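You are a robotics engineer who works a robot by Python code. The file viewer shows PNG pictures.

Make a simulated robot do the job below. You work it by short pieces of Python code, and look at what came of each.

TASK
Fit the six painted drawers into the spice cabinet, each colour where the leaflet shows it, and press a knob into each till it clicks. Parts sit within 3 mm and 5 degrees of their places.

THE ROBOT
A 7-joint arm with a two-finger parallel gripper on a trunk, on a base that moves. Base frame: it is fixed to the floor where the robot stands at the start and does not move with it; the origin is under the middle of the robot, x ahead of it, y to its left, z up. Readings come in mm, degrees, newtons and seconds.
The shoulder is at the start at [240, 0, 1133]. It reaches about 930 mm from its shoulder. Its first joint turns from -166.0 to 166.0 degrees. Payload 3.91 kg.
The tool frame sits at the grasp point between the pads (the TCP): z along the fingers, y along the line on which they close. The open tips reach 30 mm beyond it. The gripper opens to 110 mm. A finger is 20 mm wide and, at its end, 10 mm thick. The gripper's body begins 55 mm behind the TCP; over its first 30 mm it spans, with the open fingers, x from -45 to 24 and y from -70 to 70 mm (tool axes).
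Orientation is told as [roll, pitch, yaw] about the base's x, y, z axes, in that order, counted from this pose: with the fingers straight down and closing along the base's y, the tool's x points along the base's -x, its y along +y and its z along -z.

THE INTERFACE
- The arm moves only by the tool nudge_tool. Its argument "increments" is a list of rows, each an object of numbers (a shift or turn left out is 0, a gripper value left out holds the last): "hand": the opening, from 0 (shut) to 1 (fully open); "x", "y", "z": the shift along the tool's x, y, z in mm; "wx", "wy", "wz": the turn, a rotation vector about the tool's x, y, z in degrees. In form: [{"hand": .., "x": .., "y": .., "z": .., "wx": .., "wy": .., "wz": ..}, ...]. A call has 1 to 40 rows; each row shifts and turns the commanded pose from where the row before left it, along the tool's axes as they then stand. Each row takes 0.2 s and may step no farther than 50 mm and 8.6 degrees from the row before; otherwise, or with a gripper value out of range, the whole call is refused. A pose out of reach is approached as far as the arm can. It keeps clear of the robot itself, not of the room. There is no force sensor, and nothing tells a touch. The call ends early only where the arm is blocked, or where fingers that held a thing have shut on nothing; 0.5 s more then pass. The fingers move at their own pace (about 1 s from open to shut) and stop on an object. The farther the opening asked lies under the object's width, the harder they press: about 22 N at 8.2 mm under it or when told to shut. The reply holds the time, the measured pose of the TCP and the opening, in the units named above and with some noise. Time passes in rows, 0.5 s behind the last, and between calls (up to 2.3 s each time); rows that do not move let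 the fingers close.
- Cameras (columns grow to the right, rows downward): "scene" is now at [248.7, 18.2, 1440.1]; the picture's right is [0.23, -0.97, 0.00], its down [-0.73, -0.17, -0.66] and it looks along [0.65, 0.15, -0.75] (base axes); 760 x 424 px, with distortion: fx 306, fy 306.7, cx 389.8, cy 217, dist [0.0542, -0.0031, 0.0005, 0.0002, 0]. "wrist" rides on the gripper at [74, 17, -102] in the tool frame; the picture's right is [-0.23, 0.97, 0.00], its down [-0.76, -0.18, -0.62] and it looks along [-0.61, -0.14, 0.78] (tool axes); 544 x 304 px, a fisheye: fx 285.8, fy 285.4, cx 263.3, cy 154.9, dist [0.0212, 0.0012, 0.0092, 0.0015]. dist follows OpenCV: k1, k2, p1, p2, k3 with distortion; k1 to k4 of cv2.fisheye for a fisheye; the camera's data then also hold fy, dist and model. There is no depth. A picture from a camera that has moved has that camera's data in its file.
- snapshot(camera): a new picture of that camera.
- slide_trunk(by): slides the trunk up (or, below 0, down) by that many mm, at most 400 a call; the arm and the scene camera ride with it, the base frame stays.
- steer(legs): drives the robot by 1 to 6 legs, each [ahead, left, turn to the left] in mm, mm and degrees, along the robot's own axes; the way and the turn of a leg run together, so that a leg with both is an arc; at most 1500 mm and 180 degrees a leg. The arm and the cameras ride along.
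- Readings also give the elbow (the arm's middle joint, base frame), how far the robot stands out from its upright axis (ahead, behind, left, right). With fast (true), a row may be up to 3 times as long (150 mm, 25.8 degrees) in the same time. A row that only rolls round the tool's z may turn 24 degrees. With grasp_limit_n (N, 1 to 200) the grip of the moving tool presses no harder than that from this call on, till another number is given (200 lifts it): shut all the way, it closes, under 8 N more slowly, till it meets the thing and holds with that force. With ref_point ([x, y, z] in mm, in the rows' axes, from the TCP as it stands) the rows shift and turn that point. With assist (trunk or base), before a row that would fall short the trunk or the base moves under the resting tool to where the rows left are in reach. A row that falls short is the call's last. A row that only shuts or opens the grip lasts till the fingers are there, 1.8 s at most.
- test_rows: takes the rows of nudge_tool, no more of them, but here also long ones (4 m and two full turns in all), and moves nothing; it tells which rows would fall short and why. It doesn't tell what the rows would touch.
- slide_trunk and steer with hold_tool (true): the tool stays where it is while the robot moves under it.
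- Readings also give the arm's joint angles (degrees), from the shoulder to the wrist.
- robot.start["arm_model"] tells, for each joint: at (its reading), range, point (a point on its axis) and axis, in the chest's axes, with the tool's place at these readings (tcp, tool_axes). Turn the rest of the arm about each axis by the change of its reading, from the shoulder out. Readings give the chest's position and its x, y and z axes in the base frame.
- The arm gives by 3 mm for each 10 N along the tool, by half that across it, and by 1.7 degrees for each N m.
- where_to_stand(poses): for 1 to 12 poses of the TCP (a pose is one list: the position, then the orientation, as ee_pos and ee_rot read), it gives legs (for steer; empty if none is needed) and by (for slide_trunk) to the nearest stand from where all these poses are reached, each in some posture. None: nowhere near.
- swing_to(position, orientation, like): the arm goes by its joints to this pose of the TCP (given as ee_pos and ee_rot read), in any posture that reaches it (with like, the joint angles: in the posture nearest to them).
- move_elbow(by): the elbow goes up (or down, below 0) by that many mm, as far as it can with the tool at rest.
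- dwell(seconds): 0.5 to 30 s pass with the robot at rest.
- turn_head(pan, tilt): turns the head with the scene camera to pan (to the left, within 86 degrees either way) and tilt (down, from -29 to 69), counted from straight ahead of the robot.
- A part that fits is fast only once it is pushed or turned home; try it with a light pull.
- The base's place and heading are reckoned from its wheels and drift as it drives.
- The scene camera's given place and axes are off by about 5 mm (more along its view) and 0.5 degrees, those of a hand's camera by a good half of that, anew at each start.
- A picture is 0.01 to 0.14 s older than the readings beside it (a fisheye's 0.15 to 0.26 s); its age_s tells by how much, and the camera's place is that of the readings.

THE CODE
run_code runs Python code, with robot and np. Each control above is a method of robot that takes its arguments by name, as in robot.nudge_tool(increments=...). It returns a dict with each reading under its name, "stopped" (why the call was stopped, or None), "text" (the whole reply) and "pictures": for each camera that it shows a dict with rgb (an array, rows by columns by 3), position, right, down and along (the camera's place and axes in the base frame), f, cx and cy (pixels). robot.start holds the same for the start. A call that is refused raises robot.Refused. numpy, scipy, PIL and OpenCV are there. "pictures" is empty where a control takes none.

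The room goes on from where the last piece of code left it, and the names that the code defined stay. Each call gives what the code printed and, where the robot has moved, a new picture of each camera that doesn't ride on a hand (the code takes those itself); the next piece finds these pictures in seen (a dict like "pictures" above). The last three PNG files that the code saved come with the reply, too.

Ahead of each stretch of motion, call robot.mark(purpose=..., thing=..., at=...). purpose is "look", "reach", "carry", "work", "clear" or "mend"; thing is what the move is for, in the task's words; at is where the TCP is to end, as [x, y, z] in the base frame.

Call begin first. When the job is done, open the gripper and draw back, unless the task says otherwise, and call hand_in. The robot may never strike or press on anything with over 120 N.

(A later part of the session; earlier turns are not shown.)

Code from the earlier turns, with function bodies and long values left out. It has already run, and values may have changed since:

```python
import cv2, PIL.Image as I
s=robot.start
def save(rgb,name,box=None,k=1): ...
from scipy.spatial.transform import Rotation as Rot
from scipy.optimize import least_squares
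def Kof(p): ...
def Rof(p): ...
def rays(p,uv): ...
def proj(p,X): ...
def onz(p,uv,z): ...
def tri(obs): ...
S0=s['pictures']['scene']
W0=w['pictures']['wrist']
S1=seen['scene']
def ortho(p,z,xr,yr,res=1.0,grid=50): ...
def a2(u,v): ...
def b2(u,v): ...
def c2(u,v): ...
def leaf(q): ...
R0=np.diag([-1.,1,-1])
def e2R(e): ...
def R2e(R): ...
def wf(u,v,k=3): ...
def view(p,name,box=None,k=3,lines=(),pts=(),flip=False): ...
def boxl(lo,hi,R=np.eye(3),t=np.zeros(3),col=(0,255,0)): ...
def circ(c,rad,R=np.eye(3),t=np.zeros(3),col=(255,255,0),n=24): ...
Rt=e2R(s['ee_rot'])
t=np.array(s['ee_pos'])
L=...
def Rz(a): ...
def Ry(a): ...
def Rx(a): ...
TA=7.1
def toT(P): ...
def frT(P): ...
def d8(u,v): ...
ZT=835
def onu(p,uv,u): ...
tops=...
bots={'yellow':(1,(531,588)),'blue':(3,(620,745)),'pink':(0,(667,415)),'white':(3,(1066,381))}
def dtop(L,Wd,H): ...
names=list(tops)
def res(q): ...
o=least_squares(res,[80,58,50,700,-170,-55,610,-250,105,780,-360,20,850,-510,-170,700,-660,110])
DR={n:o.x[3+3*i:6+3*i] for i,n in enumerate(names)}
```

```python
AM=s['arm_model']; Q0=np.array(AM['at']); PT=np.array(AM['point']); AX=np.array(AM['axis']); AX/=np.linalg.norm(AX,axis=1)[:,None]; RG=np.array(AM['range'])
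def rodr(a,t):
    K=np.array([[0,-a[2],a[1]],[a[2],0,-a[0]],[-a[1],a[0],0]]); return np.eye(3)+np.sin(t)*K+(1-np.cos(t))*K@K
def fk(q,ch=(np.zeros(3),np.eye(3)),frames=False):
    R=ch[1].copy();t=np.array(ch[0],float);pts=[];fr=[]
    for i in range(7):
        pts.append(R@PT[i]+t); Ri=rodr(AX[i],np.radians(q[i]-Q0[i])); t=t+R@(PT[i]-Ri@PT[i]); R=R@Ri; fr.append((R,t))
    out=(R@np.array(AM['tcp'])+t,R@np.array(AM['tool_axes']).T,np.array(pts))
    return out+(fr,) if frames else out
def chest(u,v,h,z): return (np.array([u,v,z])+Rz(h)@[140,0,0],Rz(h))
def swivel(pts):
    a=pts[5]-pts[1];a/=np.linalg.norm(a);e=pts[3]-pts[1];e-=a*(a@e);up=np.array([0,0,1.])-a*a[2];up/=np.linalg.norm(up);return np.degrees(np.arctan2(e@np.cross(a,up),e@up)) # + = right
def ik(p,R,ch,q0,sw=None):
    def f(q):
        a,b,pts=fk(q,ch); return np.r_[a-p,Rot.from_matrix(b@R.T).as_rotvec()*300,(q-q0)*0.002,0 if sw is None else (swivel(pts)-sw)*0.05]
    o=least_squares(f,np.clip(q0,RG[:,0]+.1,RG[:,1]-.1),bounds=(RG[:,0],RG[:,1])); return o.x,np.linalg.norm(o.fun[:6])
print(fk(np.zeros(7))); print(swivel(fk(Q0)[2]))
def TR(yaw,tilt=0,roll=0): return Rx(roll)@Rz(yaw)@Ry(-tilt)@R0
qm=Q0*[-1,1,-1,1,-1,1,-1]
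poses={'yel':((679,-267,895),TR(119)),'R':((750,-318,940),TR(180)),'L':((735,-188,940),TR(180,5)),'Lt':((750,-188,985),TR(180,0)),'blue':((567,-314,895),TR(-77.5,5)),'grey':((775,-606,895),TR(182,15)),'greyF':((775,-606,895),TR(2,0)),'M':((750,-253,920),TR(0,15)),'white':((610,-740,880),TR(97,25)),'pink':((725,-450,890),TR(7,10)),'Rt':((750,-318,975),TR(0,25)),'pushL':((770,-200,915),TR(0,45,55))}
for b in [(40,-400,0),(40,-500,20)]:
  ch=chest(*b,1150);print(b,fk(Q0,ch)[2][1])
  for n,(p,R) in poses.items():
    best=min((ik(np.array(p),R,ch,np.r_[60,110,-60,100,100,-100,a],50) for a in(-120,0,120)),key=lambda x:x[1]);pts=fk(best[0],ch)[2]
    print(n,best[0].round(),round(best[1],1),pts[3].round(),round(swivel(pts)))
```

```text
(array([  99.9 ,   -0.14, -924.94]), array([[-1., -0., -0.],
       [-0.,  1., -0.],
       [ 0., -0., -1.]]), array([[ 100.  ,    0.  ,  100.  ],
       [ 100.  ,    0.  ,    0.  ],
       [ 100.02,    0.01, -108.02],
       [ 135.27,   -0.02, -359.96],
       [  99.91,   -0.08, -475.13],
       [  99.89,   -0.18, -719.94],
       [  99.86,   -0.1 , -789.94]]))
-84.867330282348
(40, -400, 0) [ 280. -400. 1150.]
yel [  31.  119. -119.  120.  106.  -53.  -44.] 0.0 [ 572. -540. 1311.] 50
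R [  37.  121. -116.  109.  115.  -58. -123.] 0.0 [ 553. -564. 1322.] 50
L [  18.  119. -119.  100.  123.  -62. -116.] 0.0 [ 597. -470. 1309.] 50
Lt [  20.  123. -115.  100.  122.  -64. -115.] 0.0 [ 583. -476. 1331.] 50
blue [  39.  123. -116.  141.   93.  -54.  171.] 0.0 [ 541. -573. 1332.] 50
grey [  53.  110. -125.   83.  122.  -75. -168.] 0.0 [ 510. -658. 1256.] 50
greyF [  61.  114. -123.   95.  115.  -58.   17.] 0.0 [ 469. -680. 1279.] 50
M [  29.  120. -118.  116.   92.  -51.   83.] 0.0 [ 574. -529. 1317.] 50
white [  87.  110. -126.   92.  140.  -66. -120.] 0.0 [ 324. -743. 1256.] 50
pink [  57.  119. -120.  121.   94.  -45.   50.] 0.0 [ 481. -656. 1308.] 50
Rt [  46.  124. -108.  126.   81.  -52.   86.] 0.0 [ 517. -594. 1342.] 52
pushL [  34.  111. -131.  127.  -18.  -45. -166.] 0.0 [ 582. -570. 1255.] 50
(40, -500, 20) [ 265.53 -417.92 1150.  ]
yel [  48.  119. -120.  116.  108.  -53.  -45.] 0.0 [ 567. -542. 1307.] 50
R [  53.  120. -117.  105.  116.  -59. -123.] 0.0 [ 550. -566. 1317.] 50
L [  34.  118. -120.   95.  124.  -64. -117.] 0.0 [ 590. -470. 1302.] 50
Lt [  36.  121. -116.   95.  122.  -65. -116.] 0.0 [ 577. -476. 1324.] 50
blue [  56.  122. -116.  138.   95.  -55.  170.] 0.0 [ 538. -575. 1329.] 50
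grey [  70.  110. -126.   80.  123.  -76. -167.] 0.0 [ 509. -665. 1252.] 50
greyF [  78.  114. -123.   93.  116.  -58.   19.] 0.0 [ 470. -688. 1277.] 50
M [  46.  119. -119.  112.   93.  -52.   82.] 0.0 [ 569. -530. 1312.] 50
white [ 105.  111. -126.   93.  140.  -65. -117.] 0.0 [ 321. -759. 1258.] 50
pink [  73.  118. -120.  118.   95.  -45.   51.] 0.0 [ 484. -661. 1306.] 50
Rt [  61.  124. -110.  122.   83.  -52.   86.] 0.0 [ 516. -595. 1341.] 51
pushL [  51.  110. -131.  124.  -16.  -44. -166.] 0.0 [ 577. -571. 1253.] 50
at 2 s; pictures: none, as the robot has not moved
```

```python
robot.mark(purpose='reach',thing='yellow drawer',at=list(frT([522,-81,1178])))
r=robot.steer(legs=[[64,-416,7.0]]); print(r['stopped'],r['pictures'].keys())
S2a=robot.snapshot(camera='scene')['pictures']['scene']
r=robot.turn_head(pan=3,tilt=48); print(r['text'])
W1=robot.snapshot(camera='wrist')['pictures']['wrist']; view(W1,'a.png',k=2,flip=True); RD1=r
```

```text
None dict_keys([])
time_s: 7.4
ee_pos: [524.7, -13.1, 1178.2]
ee_rot: [0.1, -0.1, 7.2]
grip_width: 110.0
joint angles: [-111.2, 106.2, 63.1, 106.7, -114.6, -109.6, -3.8]
elbow: [195.3, -70.1, 1247.3]
trunk travel left (down, up): [-648.0, 35.0]
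robot x, y, heading: [90.5, -411.1, 7.5]
stands out: [527.0, 340.0, 413.0, 340.0]
chest position: [229.1, -392.4, 1131.8]
chest axes: [[0.992, 0.1264, 0.0], [-0.1264, 0.992, 0.0], [0.0, 0.0, 1.0]]
head pan, tilt: [3.0, 47.9]
at 7 s; pictures: scene, a.png
```

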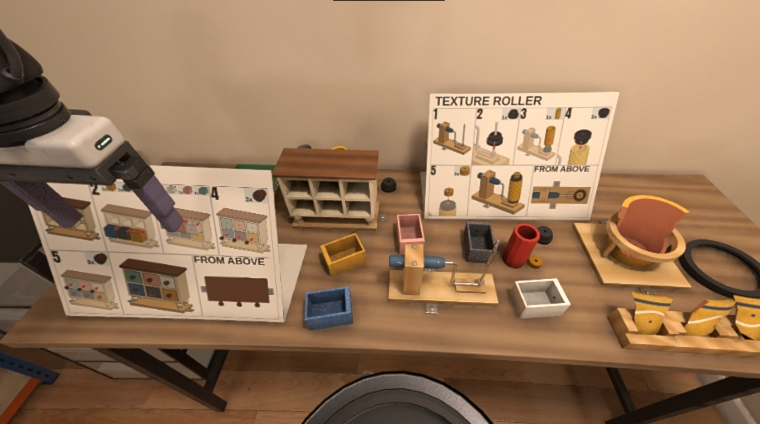

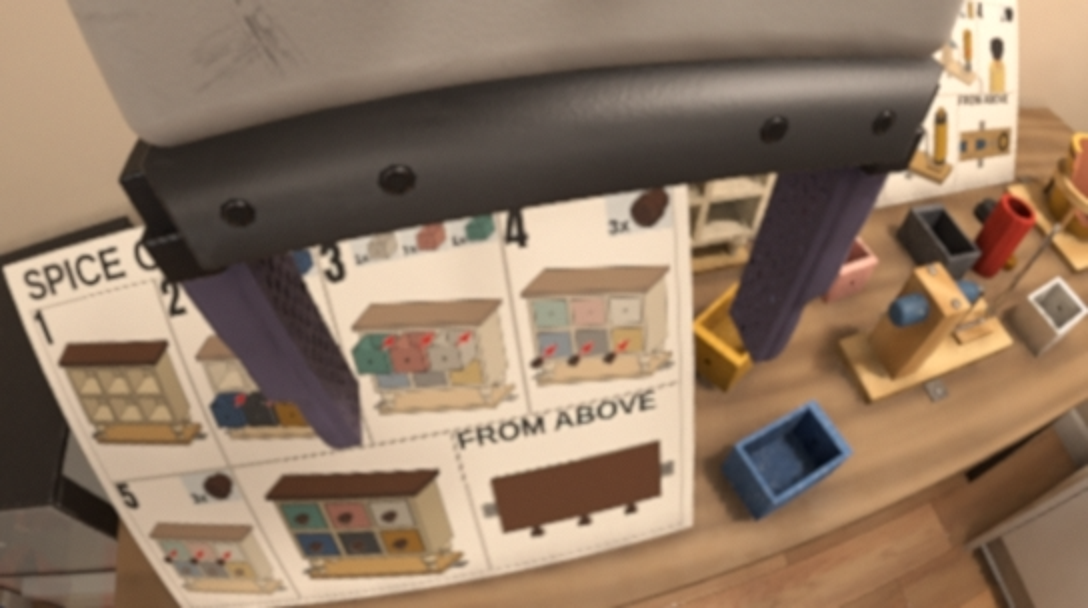

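```python
def snap(cam,n=6):
    ps=[robot.snapshot(camera=cam)['pictures'][cam] for _ in range(n)]
    p=dict(ps[-1]); p['rgb']=np.mean([q['rgb'] for q in ps],0).round().astype('uint8')
    for k in('position','right','down','along'): p[k]=np.mean([q[k] for q in ps],0)
    p['sd']=np.std([q['position'] for q in ps],0); p['noise']=np.std([q['rgb'] for q in ps],0).mean(); return p
def inT(p):
    p=dict(p)
    for k in('position','right','down','along'): p[k]=toT(p[k])
    return p
S2=inT(snap('scene'));print(S2['sd'],S2['noise'],S2['position'],robot.snapshot(camera='scene')['text'])
W1=inT(snap('wrist'));print(W1['sd'],W1['noise'])
view(S2,'a.png',(260,135,400,285),9)
view(S2,'b.png',(380,200,580,330),7)
view(S2,'c.png',(200,150,380,340),6)
```

```text
[0. 0. 0.] 0.6682388397755109 [ 289.88 -413.8  1439.9 ] taken
[0. 0. 0.] 3.7398135902757605
at 7 s; pictures: a.png, b.png, c.png
```

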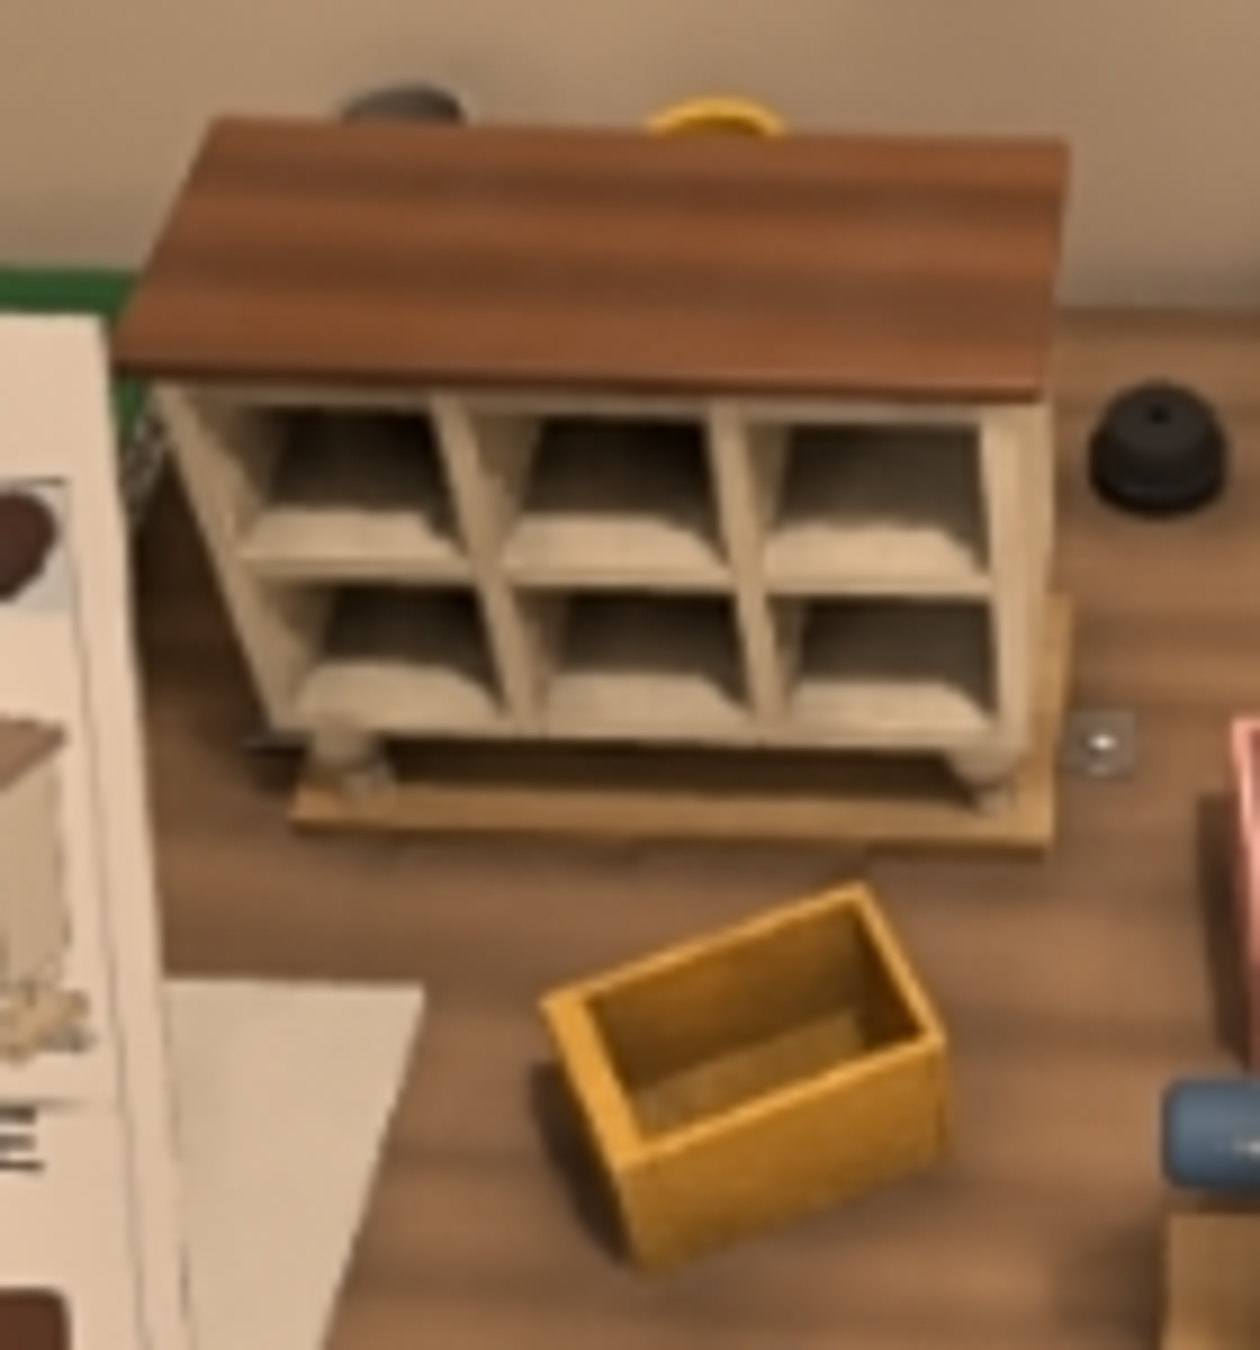

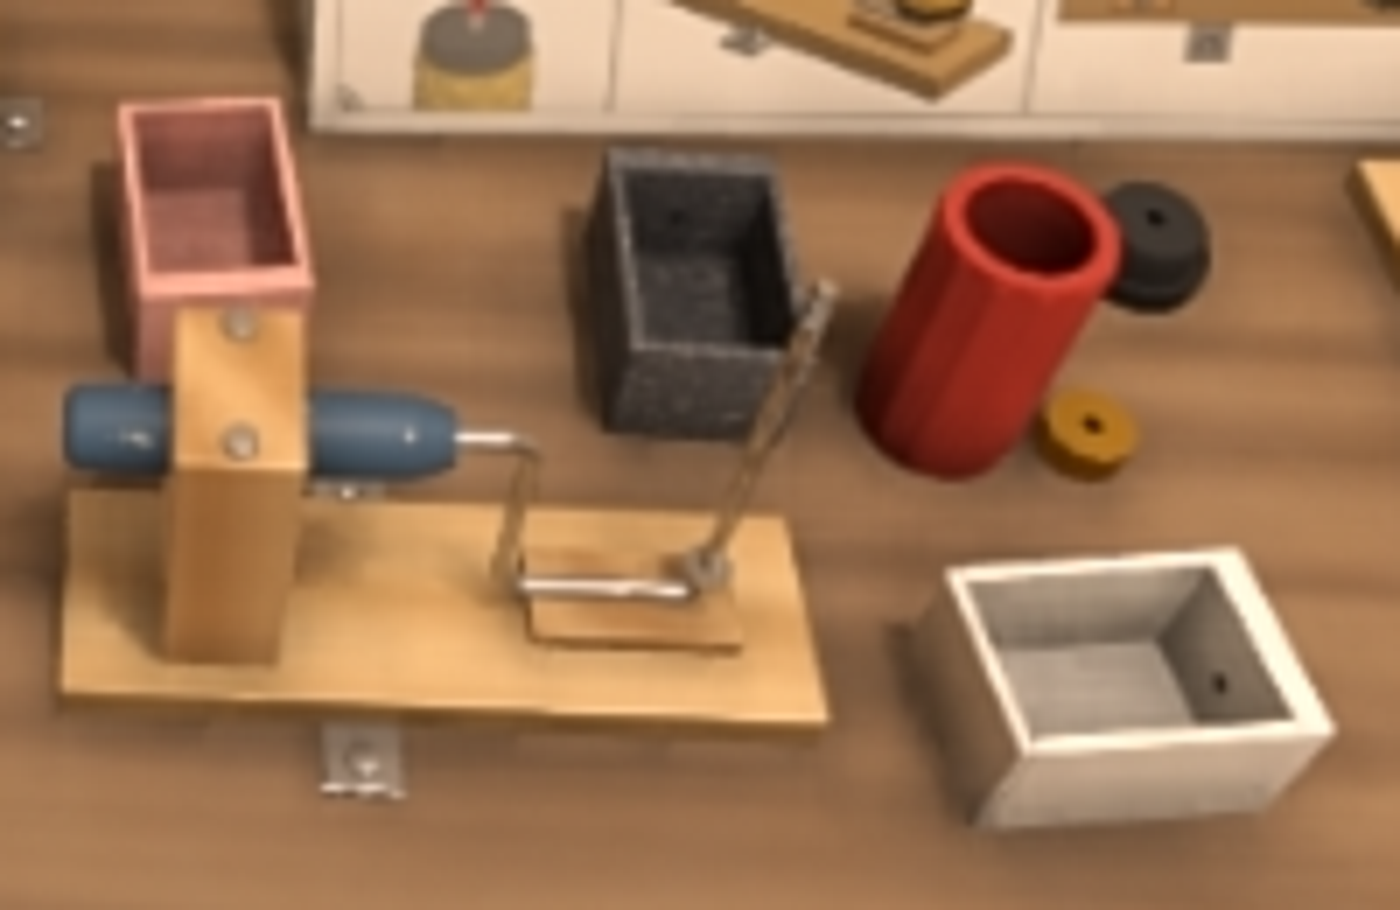

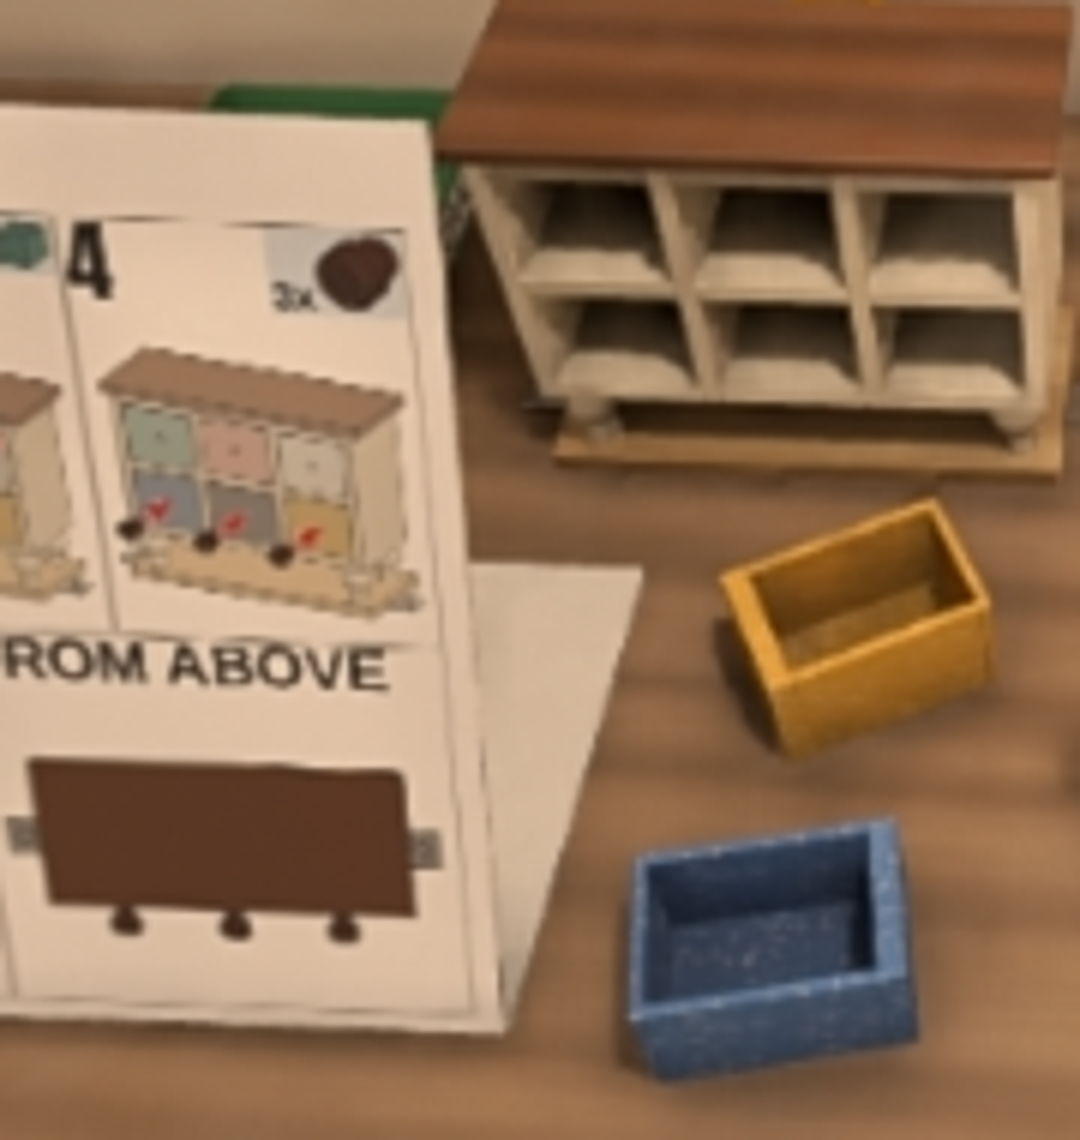

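```python
def Z(box,k): return lambda u,v:(box[0]+(u+.5)/k-.5,box[1]+(v+.5)/k-.5)
za=Z((260,135),9);zb=Z((380,200),7);zc=Z((200,150),6)
T0,T1,TW0=inT(S0),inT(S1),inT(W0)
for n,o in {'topFR':[(T0,d8(1068,366)),(S2,za(1041,388))],'topBR':[(T0,d8(962,143)),(S2,za(1072,141))],'topBL':[(T0,d8(170,113)),(S2,za(216,117))],'baseFRbot':[(T0,d8(792,792)),(S2,za(1048,860))],
 'leafTR':[(T0,d8(578,288)),(S2,za(104,316))],'leafBR':[(T0,a2(1120,932)),(S2,zc(503,1032))],'yelFL':[(T0,d8(490,903)),(S2,za(540,1000))],'yelFR':[(T0,d8(628,1060)),(S2,za(622,1168))],'yelBR':[(T0,d8(880,958)),(S2,za(945,1042))],'yelBL':[(T0,d8(730,812)),(S2,za(862,882))],'yelFRb':[(T0,d8(572,1150)),(S2,za(648,1282))],
 'redtop':[(T1,c2(962,158)),(S2,zb(1032,222))],'rod':[(T1,c2(976,176)),(S2,zb(824,290))],'screw1':[(T1,c2(772,317)),(S2,zb(241,326))],'screw2':[(T1,c2(813,350)),(S2,zb(240,443))],'whiteFR':[(T1,c2(1082,243)),(S2,zb(1238,549))],'blueBLb':[(T1,c2(620,745)),(S2,zc(655,1082))]}.items(): print(n,*tri(o))
print(onz(S2,[zc(642,568),zb(312,132)],835))
```

```text
topFR [ 776.76 -356.02 1018.87] [array([ 0. , -0.4]), array([0. , 0.4])]
topBR [ 871.96 -355.62 1019.23] [array([ 0.1, -0.4]), array([0. , 0.4])]
topBL [ 866.8  -137.49 1020.02] [array([ 0. , -0.5]), array([0.1, 0.6])]
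baseFRbot [ 774.98 -352.09  849.27] [array([-0. , -0.4]), array([0. , 0.4])]
leafTR [ 683.31 -192.27 1107.42] [array([ 0.1, -0.8]), array([0.1, 0.8])]
leafBR [ 532.32 -190.85  849.98] [array([-0.1, -0.8]), array([-0.1,  0.8])]
yelFL [ 686.77 -236.26  893.61] [array([-0. , -0.6]), array([0. , 0.6])]
yelFR [ 641.1  -264.85  890.64] [array([-0.1, -0.9]), array([-0. ,  0.9])]
yelBR [ 680.21 -336.63  892.48] [array([-0. , -0.7]), array([0. , 0.7])]
yelBL [ 729.83 -309.62  890.76] [array([-0. , -0.8]), array([0. , 0.8])]
yelFRb [ 640.11 -264.71  844.54] [array([-0. , -0.2]), array([-0. ,  0.2])]
redtop [ 707.89 -673.06  946.9 ] [array([-0.4, -0.6]), array([0.1, 1. ])]
rod [ 622.85 -580.61 1017.22] [array([-0.5, -0.8]), array([0.1, 1.3])]
screw1 [ 638.51 -440.38  970.57] [array([-0.5, -0.7]), array([0.1, 1.1])]
screw2 [ 601.5  -440.14  970.99] [array([-0.4, -0.5]), array([0.1, 0.8])]
whiteFR [ 632.63 -728.87  894.08] [array([-0.7, -0.8]), array([0.3, 1.6])]
blueBLb [ 519.36 -244.25  850.96] [array([-0., -0.]), array([0. , 0.1])]
[[ 733.84 -184.26  835.  ]
 [ 835.03 -474.4   835.  ]]
at 7 s; pictures: none, as the robot has not moved
```

```python
ZT=840
def OB(lo,hi,R=np.eye(3),t=(0,0,0)): return (np.array(lo,float),np.array(hi,float),R,np.array(t,float))
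OBS={'table':OB((485,-1290,790),(1030,320,ZT)),'wall':OB((1035,-2000,0),(1100,2000,3000)),
'leaf':OB((0,0,-4),(305,423,0),Ry(-60.5),(536,-195,ZT)),'cab':OB((783,-363,ZT),(885,-139,1012)),
'leaf2':OB((0,-423,-4),(305,0,0),Ry(-60.5),(830,-472,ZT)),'post':OB((590,-500,ZT),(655,-390,972)),'rod':OB((618,-590,ZT),(633,-575,1018)),'red':OB((686,-702,ZT),(740,-650,947)),'toy':OB((620,-1050,ZT),(800,-860,1010)),'tubes':OB((900,-250,ZT),(980,-90,960))}
def sdist(P,o):
    L=(P-o[3])@o[2]; d=np.maximum(o[0]-L,L-o[1]); return np.linalg.norm(np.maximum(d,0),axis=1)+np.minimum(d.max(1),0)
def gridbox(lo,hi,st=8):
    g=[np.linspace(a,b,max(2,int((b-a)/st)+1)) for a,b in zip(lo,hi)]; P=np.stack(np.meshgrid(*g),-1).reshape(-1,3)
    return P[(np.isclose(P,lo)|np.isclose(P,hi)).any(1)]
def cyl(r,z0,z1): return np.array([[r*np.cos(a),r*np.sin(a),z] for a in np.linspace(0,2*np.pi,28,endpoint=False) for z in np.linspace(z0,z1,int(abs(z1-z0)/5)+2)])
HP={'body':gridbox((-24,-64,-98),(24,64,-55)),'bump':gridbox((-45,-30,-100),(-24,30,-60)),'cam':gridbox((58,-5,-132),(100,50,-92)),'wr':cyl(38,-98,-170)}
def fing(wd): return np.r_[gridbox((-10,wd/2,5),(10,wd/2+10,30),5),gridbox((-10,-wd/2-10,5),(10,-wd/2,30),5),gridbox((-12,wd/2,-55),(12,wd/2+15,5)),gridbox((-12,-wd/2-15,-55),(12,-wd/2,5))]
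def clear(p,R,wd=110,pts=None,skip=(),extra=None):
    parts={k:(v@R.T+p,0) for k,v in HP.items()}; parts['fing']=(fing(wd)@R.T+p,0)
    parts['wj']=(np.array([p-R[:,2]*205]),52)
    if extra is not None: parts['held']=(extra@R.T+p,0)
    if pts is not None:
        l=np.linspace(0,1,25)[:,None]; parts['fore']=(pts[3]+l*(pts[5]-pts[3]),52); parts['upper']=(pts[1]+l*(pts[3]-pts[1]),60)
    return sorted((round(float(sdist(P,o).min()-r),1),k,n) for k,(P,r) in parts.items() for n,o in OBS.items() if (k,n) not in skip)
def chT(r): return (toT(r['chest position']),Rz(-TA)@np.array(r['chest axes']).T)
ch=chT(RD1); qa=np.array(RD1['joint angles'])
pb,Rb=np.array([640,-335,1075.]),TR(20,15)
qb,e=ik(pb,Rb,ch,np.r_[70,110,-80,120,100,-80,50],80);print(qb,e,clear(pb,Rb,110,fk(qb,ch)[2])[:3])
def path(qv): return [a+(b-a)*t for a,b in((qa,qv),(qv,qb)) for t in np.linspace(0,1,9)]
def cost(qv):
    F=[fk(q,ch) for q in path(qv)]; T=np.array([f[0] for f in F]); Wp=np.array([f[2][5] for f in F]);E=np.array([f[2][3] for f in F])
    ce=np.min([sdist(E,o) for o in OBS.values()],0); ct=np.min([sdist(T,o) for o in OBS.values()],0)
    return np.r_[np.diff(T,axis=0).ravel(),np.diff(Wp,axis=0).ravel(),5*np.maximum(0,130-ce),5*np.maximum(0,110-ct),5*np.maximum(0,300-np.linalg.norm(Wp-[230,-420,1440],axis=1))]
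o=least_squares(cost,np.r_[-40,70,0,110,0,-100,20],bounds=(RG[:,0]+6,RG[:,1]-6));qv=o.x;print(qv)
for q in path(qv):
    p,R,pts=fk(q,ch);print(p.round(),R[:,2],pts[3].round(),pts[5].round(),clear(p,R,110,pts)[0])
```

```text
[ 60.5  107.8  -70.96 133.74 103.25 -82.54  57.33] 2.0645776100654086e-05 [(71.5, 'fing', 'post'), (75.0, 'fing', 'leaf'), (101.4, 'body', 'leaf')]
[  -6.93   84.8   -10.27   96.35   45.11 -109.    166.  ]
[ 519.  -77. 1177.] [ 0. -0. -1.] [ 184.  -88. 1248.] [ 519.  -77. 1382.] (156.8, 'fing', 'leaf')
[ 607.  -81. 1235.] [ 0.24  0.28 -0.93] [ 257.  -72. 1236.] [ 558. -138. 1426.] (119.3, 'fing', 'leaf')
[ 677. -104. 1310.] [ 0.5   0.43 -0.75] [ 332.  -72. 1224.] [ 575. -193. 1463.] (140.8, 'fing', 'leaf')
[ 720. -132. 1387.] [ 0.69  0.5  -0.52] [ 406.  -88. 1211.] [ 578. -234. 1494.] (211.3, 'fing', 'leaf')
[ 739. -152. 1451.] [ 0.79  0.53 -0.31] [ 474. -120. 1198.] [ 577. -261. 1515.] (170.0, 'upper', 'leaf')
[ 744. -156. 1489.] [ 0.8   0.57 -0.18] [ 534. -166. 1183.] [ 579. -274. 1526.] (110.6, 'upper', 'leaf')
[ 748. -150. 1492.] [ 0.76  0.63 -0.16] [ 583. -225. 1168.] [ 592. -279. 1525.] (64.3, 'upper', 'leaf')
[ 760. -146. 1460.] [ 0.69  0.68 -0.26] [ 618. -293. 1151.] [ 618. -285. 1513.] (67.6, 'upper', 'leaf')
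[ 776. -157. 1401.] [ 0.58  0.69 -0.43] [ 637. -367. 1134.] [ 656. -299. 1489.] (102.4, 'upper', 'post')
[ 776. -157. 1401.] [ 0.58  0.69 -0.43] [ 637. -367. 1134.] [ 656. -299. 1489.] (102.4, 'upper', 'post')
[ 751. -168. 1412.] [ 0.63  0.66 -0.4 ] [ 640. -415. 1151.] [ 622. -304. 1495.] (115.9, 'upper', 'post')
[ 730. -173. 1401.] [ 0.65  0.63 -0.42] [ 636. -463. 1167.] [ 596. -302. 1488.] (126.2, 'upper', 'rod')
[ 715. -177. 1372.] [ 0.66  0.58 -0.48] [ 625. -511. 1183.] [ 580. -296. 1470.] (116.6, 'upper', 'rod')
[ 706. -188. 1325.] [ 0.65  0.51 -0.57] [ 606. -556. 1198.] [ 574. -291. 1442.] (120.7, 'upper', 'rod')
[ 700. -208. 1267.] [ 0.61  0.41 -0.68] [ 582. -598. 1212.] [ 575. -292. 1406.] (115.8, 'fing', 'leaf')
[ 690. -241. 1202.] [ 0.53  0.3  -0.79] [ 551. -636. 1226.] [ 581. -303. 1364.] (84.0, 'fing', 'leaf')
[ 672. -285. 1136.] [ 0.41  0.18 -0.89] [ 516. -669. 1240.] [ 588. -323. 1319.] (26.0, 'fing', 'leaf')
[ 640. -335. 1075.] [ 0.24  0.09 -0.97] [ 476. -696. 1253.] [ 590. -353. 1273.] (71.5, 'fing', 'post')
at 7 s; pictures: none, as the robot has not moved
```

```python
pb,Rb=np.array([650,-365,1120.]),TR(25,12)
qb,e=ik(pb,Rb,ch,np.r_[70,110,-80,120,100,-80,50],80);print(qb,e)
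def cost2(x): return np.r_[cost(x),2*(x[6]-25),1.0*x[4]]
qv=least_squares(cost2,np.r_[-40,70,0,110,0,-100,20],bounds=(RG[:,0]+6,RG[:,1]-6)).x;print(qv)
mn=1e9
for q in path(qv):
    p,R,pts=fk(q,ch);c=clear(p,R,110,pts)[0];mn=min(mn,c[0]);print(p.round(),pts[3].round(),pts[5].round(),c)
def mark(pu,th,p): robot.mark(purpose=pu,thing=th,at=[float(x) for x in frT(p)])
def swing(p,R,q): return robot.swing_to(position=[float(x) for x in frT(p)],orientation=[float(x) for x in R2e(Rz(TA)@R)],like=[float(x) for x in q])
if mn>45:
    mark('reach','yellow drawer',pb)
    pv,Rv,_=fk(qv,ch)
    r=swing(pv,Rv,qv);print(r['text'])
    if np.abs(np.array(r['joint angles'])-qv).max()<15:
        r=swing(pb,Rb,qb);print(r['text'])
```

```text
[ 64.8  110.76 -66.52 127.12 112.42 -86.01  43.09] 1.7747552952565034e-05
[ -36.94   87.67   -2.63   97.68    5.9  -109.     25.02]
[ 519.  -77. 1177.] [ 184.  -88. 1248.] [ 519.  -77. 1382.] (156.8, 'fing', 'leaf')
[ 583.  -76. 1226.] [ 235.  -74. 1238.] [ 543. -121. 1422.] (122.3, 'fing', 'leaf')
[ 636.  -85. 1285.] [ 287.  -69. 1228.] [ 552. -160. 1457.] (133.8, 'fing', 'leaf')
[ 673.  -97. 1349.] [ 340.  -71. 1217.] [ 551. -189. 1486.] (180.9, 'fing', 'leaf')
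[ 692. -105. 1409.] [ 392.  -82. 1205.] [ 545. -207. 1509.] (241.8, 'fing', 'leaf')
[ 699. -105. 1456.] [ 442. -100. 1193.] [ 538. -213. 1523.] (196.1, 'upper', 'leaf')
[ 698.  -93. 1483.] [ 488. -126. 1180.] [ 536. -209. 1529.] (149.5, 'upper', 'leaf')
[ 698.  -73. 1486.] [ 530. -159. 1167.] [ 541. -198. 1526.] (106.4, 'upper', 'leaf')
[ 704.  -50. 1464.] [ 566. -198. 1152.] [ 557. -184. 1514.] (67.9, 'upper', 'leaf')
[ 704.  -50. 1464.] [ 566. -198. 1152.] [ 557. -184. 1514.] (67.9, 'upper', 'leaf')
[ 692.  -84. 1494.] [ 604. -263. 1170.] [ 540. -219. 1523.] (64.9, 'upper', 'leaf')
[ 678. -104. 1496.] [ 627. -334. 1187.] [ 526. -239. 1521.] (111.9, 'upper', 'leaf')
[ 673. -117. 1468.] [ 633. -408. 1203.] [ 520. -248. 1507.] (157.8, 'upper', 'post')
[ 678. -136. 1414.] [ 624. -481. 1218.] [ 527. -255. 1483.] (158.0, 'upper', 'rod')
[ 690. -170. 1343.] [ 600. -551. 1233.] [ 544. -267. 1450.] (154.1, 'upper', 'rod')
[ 696. -224. 1264.] [ 561. -612. 1247.] [ 569. -290. 1411.] (117.7, 'fing', 'leaf')
[ 685. -293. 1187.] [ 510. -664. 1260.] [ 594. -329. 1367.] (64.4, 'fing', 'leaf')
[ 650. -365. 1120.] [ 450. -703. 1273.] [ 611. -383. 1321.] (110.5, 'fing', 'leaf')
time_s: 11.9
ee_pos: [705.4, 37.5, 1465.4]
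ee_rot: [56.0, -64.2, -9.8]
grip_width: 110.0
joint angles: [2.2, 102.8, -38.0, 97.6, 50.6, -88.5, 62.2]
elbow: [669.0, -330.5, 1237.3]
trunk travel left (down, up): [-648.0, 35.0]
robot x, y, heading: [90.5, -411.1, 7.5]
stands out: [729.0, 340.0, 436.0, 340.0]
chest position: [229.1, -392.4, 1131.5]
chest axes: [[0.992, 0.1264, 0.0001], [-0.1264, 0.992, 0.0], [-0.0001, 0.0, 1.0]]
head pan, tilt: [3.1, 47.9]
at 12 s; pictures: scene
```

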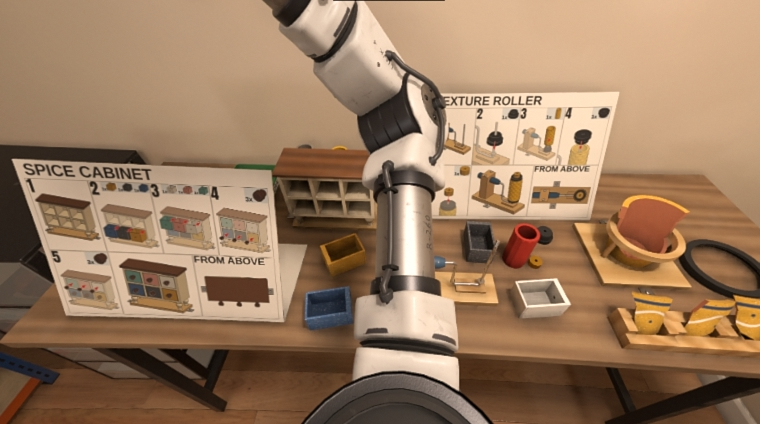

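```python
Wv=inT(snap('wrist',10)); view(Wv,'b.png',k=2,flip=True)
qa=np.array(r['joint angles']);mn=1e9
for t in np.linspace(0,1,12):
    p,R,pts=fk(qa+(qb-qa)*t,ch);c=clear(p,R,110,pts)[0];mn=min(mn,c[0])
print(mn)
if mn>45:
    r=swing(pb,Rb,qb);print(r['text'])
    W2=inT(snap('wrist',12)); RD2=r; view(W2,'a.png',k=3,flip=True)
```

```text
59.6
time_s: 14.8
ee_pos: [690.3, -282.5, 1121.0]
ee_rot: [-0.1, -12.2, 32.2]
grip_width: 110.0
joint angles: [63.5, 108.2, -65.6, 127.2, 110.8, -88.6, 44.1]
elbow: [540.4, -643.0, 1258.8]
trunk travel left (down, up): [-648.0, 35.0]
robot x, y, heading: [90.5, -411.1, 7.5]
stands out: [653.0, 340.0, 340.0, 353.0]
chest position: [229.2, -392.4, 1131.3]
chest axes: [[0.992, 0.1264, 0.0], [-0.1264, 0.992, 0.0], [0.0, 0.0, 1.0]]
head pan, tilt: [3.1, 47.9]
at 15 s; pictures: scene, b.png, a.png
```

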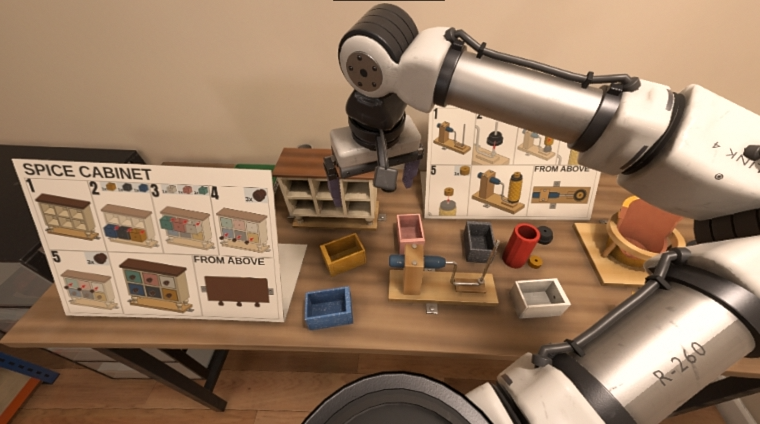

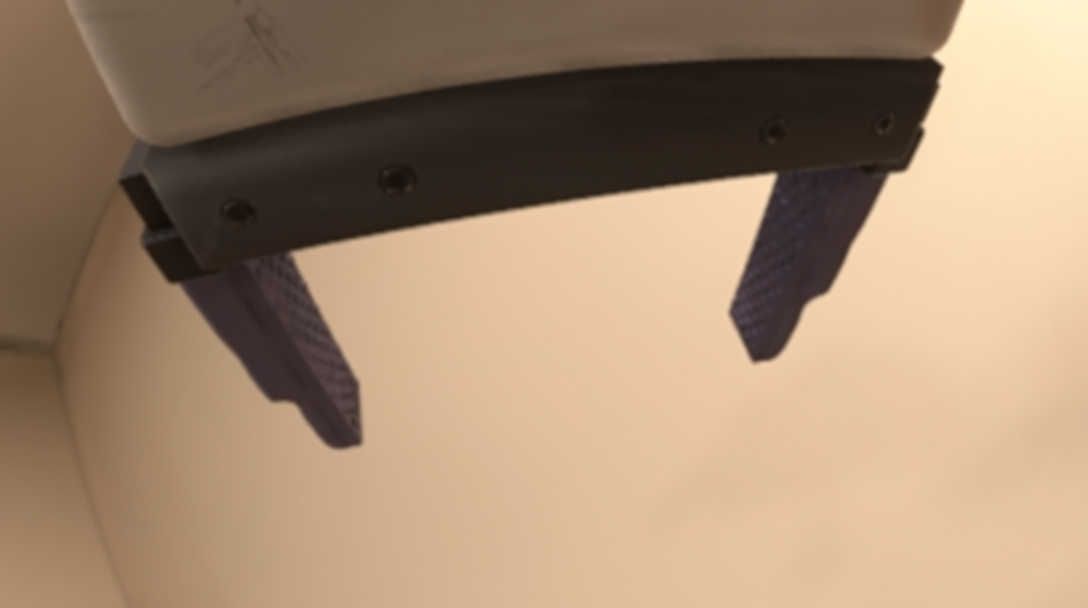

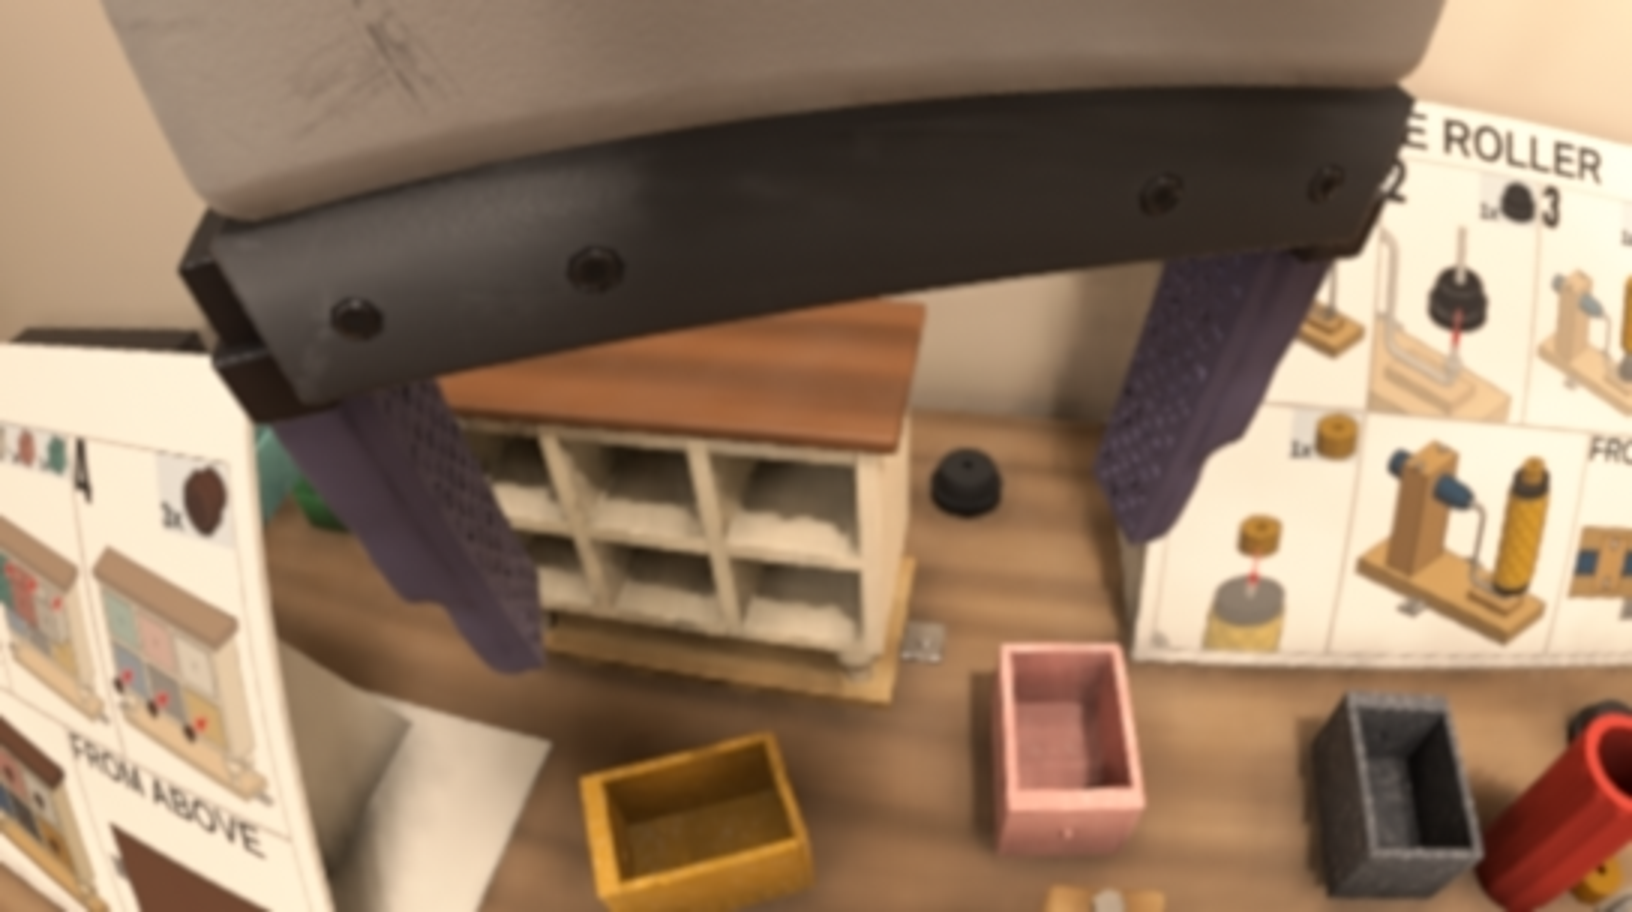

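```python
from scipy.spatial.transform import Slerp
from scipy.interpolate import PchipInterpolator
def pose(r): return toT(r['ee_pos']),Rz(-TA)@e2R(r['ee_rot'])
G={'p':pb.copy(),'R':Rb.copy(),'w':110.,'r':RD2}
def plan(wps,step=35,rot=8.0,ease=True,start=None):
    st=start or (G['p'],G['R'],G['w'])
    P=[st[0]];Rs=[st[1]];Ws=[st[2]]
    for w_ in wps:
        P.append(np.array(w_[0],float));Rs.append(w_[1] if len(w_)>1 and w_[1] is not None else Rs[-1]);Ws.append(w_[2] if len(w_)>2 and w_[2] is not None else Ws[-1])
    T=[0]
    for i in range(1,len(P)):
        sp=wps[i-1][3] if len(wps[i-1])>3 else step
        T.append(T[-1]+max(np.linalg.norm(P[i]-P[i-1])/sp,np.degrees(Rot.from_matrix(Rs[i-1].T@Rs[i]).magnitude())/rot,.3))
    T=np.array(T);fp=PchipInterpolator(T,np.array(P));fr=Slerp(T,Rot.from_matrix(np.array(Rs)))
    n=int(np.ceil(T[-1]-1e-6)); d=np.r_[.5,np.ones(n-1),.5] if ease else np.ones(n)
    ts=np.minimum(np.cumsum(d)/d.sum()*T[-1],T[-1])
    return [(fp(t),fr(t).as_matrix(),float(np.interp(t,T,Ws))) for t in ts]
def torows(seq):
    rows=[];p,R,w0=G['p'],G['R'],G['w']
    for q,S,w_ in seq:
        d=R.T@(q-p);v=Rot.from_matrix(R.T@S).as_rotvec(degrees=True)
        row=dict(zip(('x','y','z','wx','wy','wz'),map(float,np.r_[d,v])))
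        if abs(w_-w0)>1e-6 and (abs(w_-seq[-1][2])<1e-6 or (abs(w_-w0)>=6 and abs(w_-seq[-1][2])>=6)): row['hand']=float(np.clip(w_/110,0,1)); w0=w_
        rows.append(row);p,R=q,S
    return rows
def check(seq,skip=(),extra=None,arm=True,verbose=False):
    r=G['r'];ch=chT(r);q=np.array(r['joint angles']);sw=swivel(fk(q,ch)[2]);best={}
    for i,(p,R,w_) in enumerate(seq):
        pts=None
        if arm:
            q,e=ik(p,R,ch,q,sw);pts=fk(q,ch)[2]
            if e>1 or verbose: print(i,p.round(),q.round(),round(e,1))
        for d,k,n in clear(p,R,max(w_,G.get('held',0)),pts,skip,extra)[:6]:
            if d<best.get((k,n),(1e9,))[0]: best[(k,n)]=(d,i)
    print(len(seq),'rows; clearance',sorted((v,k) for k,v in best.items())[:5],'q',q.round())
    return min(v[0] for v in best.values())
def report(r):
    G['r']=r;p,R=pose(r)
    print('stopped',r['stopped'],'| p',p,'err',p-G['p'],'rot err',Rot.from_matrix(R@G['R'].T).as_rotvec(degrees=True),'w',r['grip_width'],'q',r['joint angles'],'elbow',toT(r['elbow']).round(),'chest z',r['chest position'][2])
def run(seq,**kw):
    for i in range(0,len(seq),40):
        part=seq[i:i+40];rows=torows(part)
        t=robot.test_rows(increments=rows)
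        if 'every row is in reach' not in t['text']: raise RuntimeError(t['text'])
        r=robot.nudge_tool(increments=rows,**kw);G['p'],G['R'],G['w']=part[-1];report(r)
        if r['stopped']: print(r['text']); raise RuntimeError('stopped')
    return r
def go(wps,minc=5,skip=(),extra=None,step=35,**kw):
    seq=plan(wps,step)
    if minc is not None and check(seq,skip,extra)<minc: raise RuntimeError('clearance')
    return run(seq,**kw)
PIC={}
def shots(n):
    for c,k in(('wrist',14),('scene',3)):
        p=inT(snap(c,k));p['cam']=c;p['tool']=pose(G['r']);p['cmd']=(G['p'].copy(),G['R'].copy());p['w']=G['r']['grip_width'];p['r']=G['r'];PIC[c[0]+n]=p
    return PIC['w'+n],PIC['s'+n]
shots('2')
mark('reach','yellow drawer',(675,-265,900))
go([((690,-320,1015),TR(35,12),100)]);shots('3');view(PIC['w3'],'a.png',k=3,flip=True)
```

```text
5 rows; clearance [((45.3, 4), ('fing', 'cab')), ((63.8, 3), ('fing', 'post')), ((65.8, 4), ('body', 'leaf')), ((67.4, 4), ('fing', 'leaf')), ((77.3, 4), ('body', 'cab'))] q [ 54. 102. -82. 126.  97. -80.  39.]
stopped None | p [ 690.32 -320.18 1015.1 ] err [ 0.32 -0.18  0.1 ] rot err [-0.17  0.25 -0.2 ] w 100.1 q [53.2, 101.8, -82.3, 125.3, 96.8, -80.2, 38.8] elbow [ 518. -678. 1210.] chest z 1132.8
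at 16 s; pictures: scene, a.png
```

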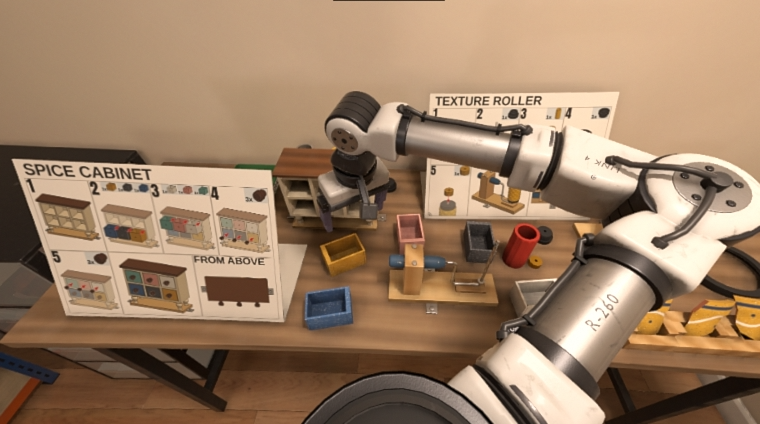

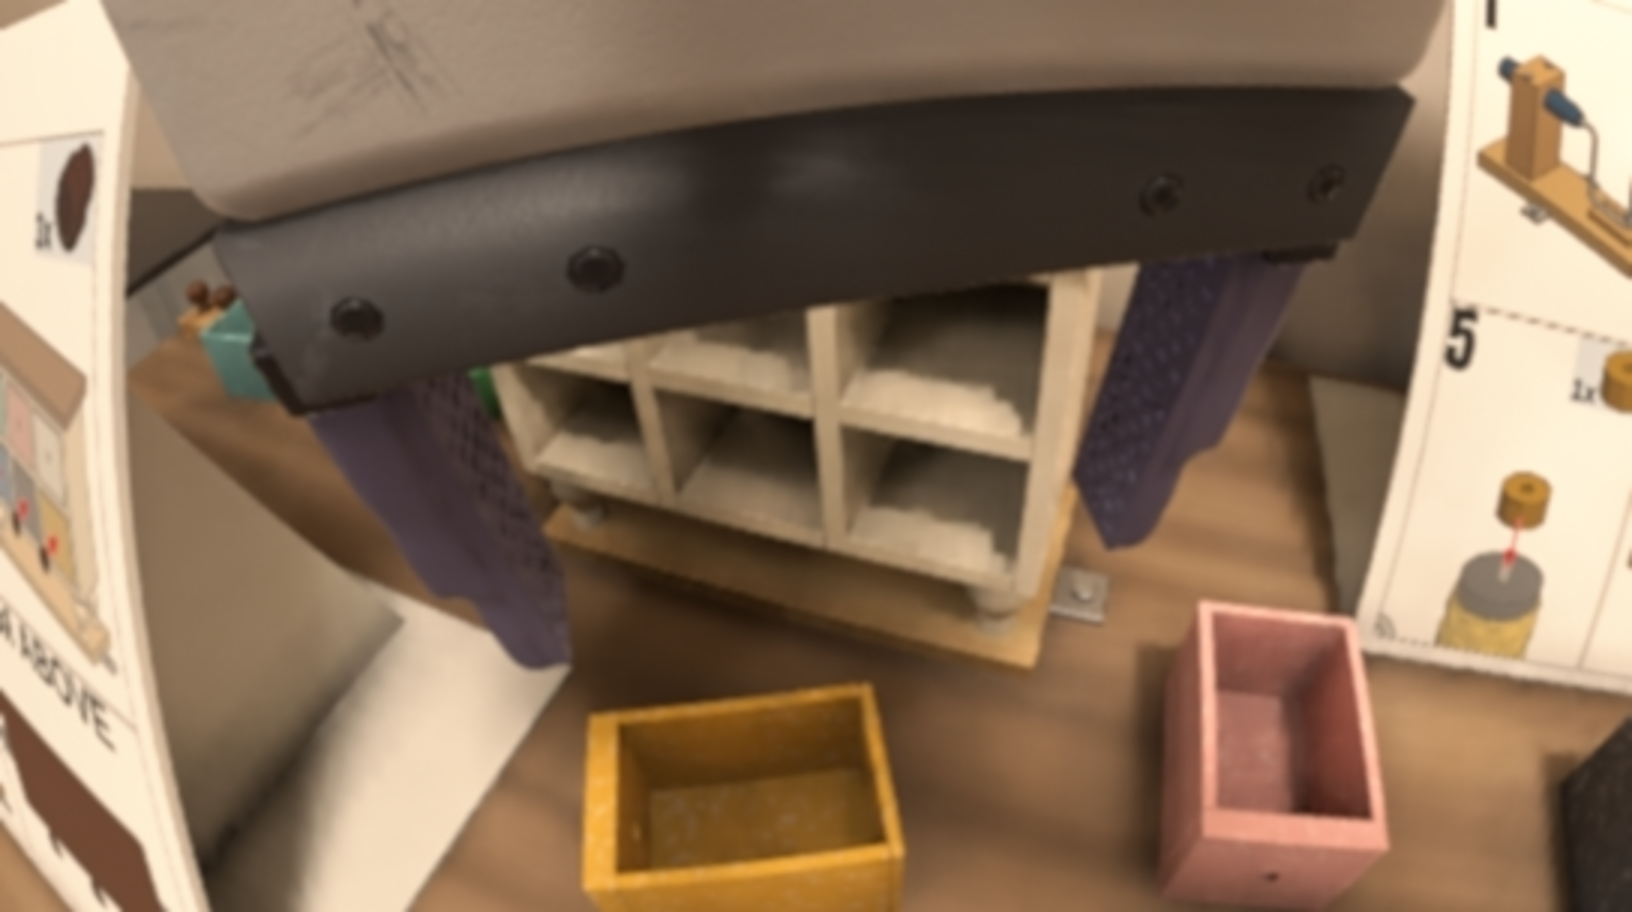

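```python
W1.update(cam='wrist',tool=pose(RD1),w=110);PIC['w1']=W1;S2.update(cam='scene',tool=pose(RD1),w=110);PIC['s1']=S2
for n in('w1','w2','w3'):
    p=PIC[n];t,R=p['tool'];print(R.T@(p['position']-t),(R.T@Rof(p)).round(4).tolist())
view(PIC['w3'],'a.png',(160,70,390,230),6,flip=True)
view(Wv,'b.png',(100,60,480,240),4,flip=True)
```

```text
[  72.98   17.08 -103.7 ] [[-0.2244, -0.7627, -0.6066], [0.9745, -0.1754, -0.14], [0.0004, -0.6226, 0.7826]]
[  73.     18.49 -102.78] [[-0.2271, -0.7627, -0.6056], [0.9739, -0.1775, -0.1416], [0.0005, -0.6219, 0.7831]]
[  73.13   18.08 -102.87] [[-0.2271, -0.7621, -0.6063], [0.9739, -0.1772, -0.1419], [0.0007, -0.6227, 0.7825]]
at 16 s; pictures: a.png, b.png
```

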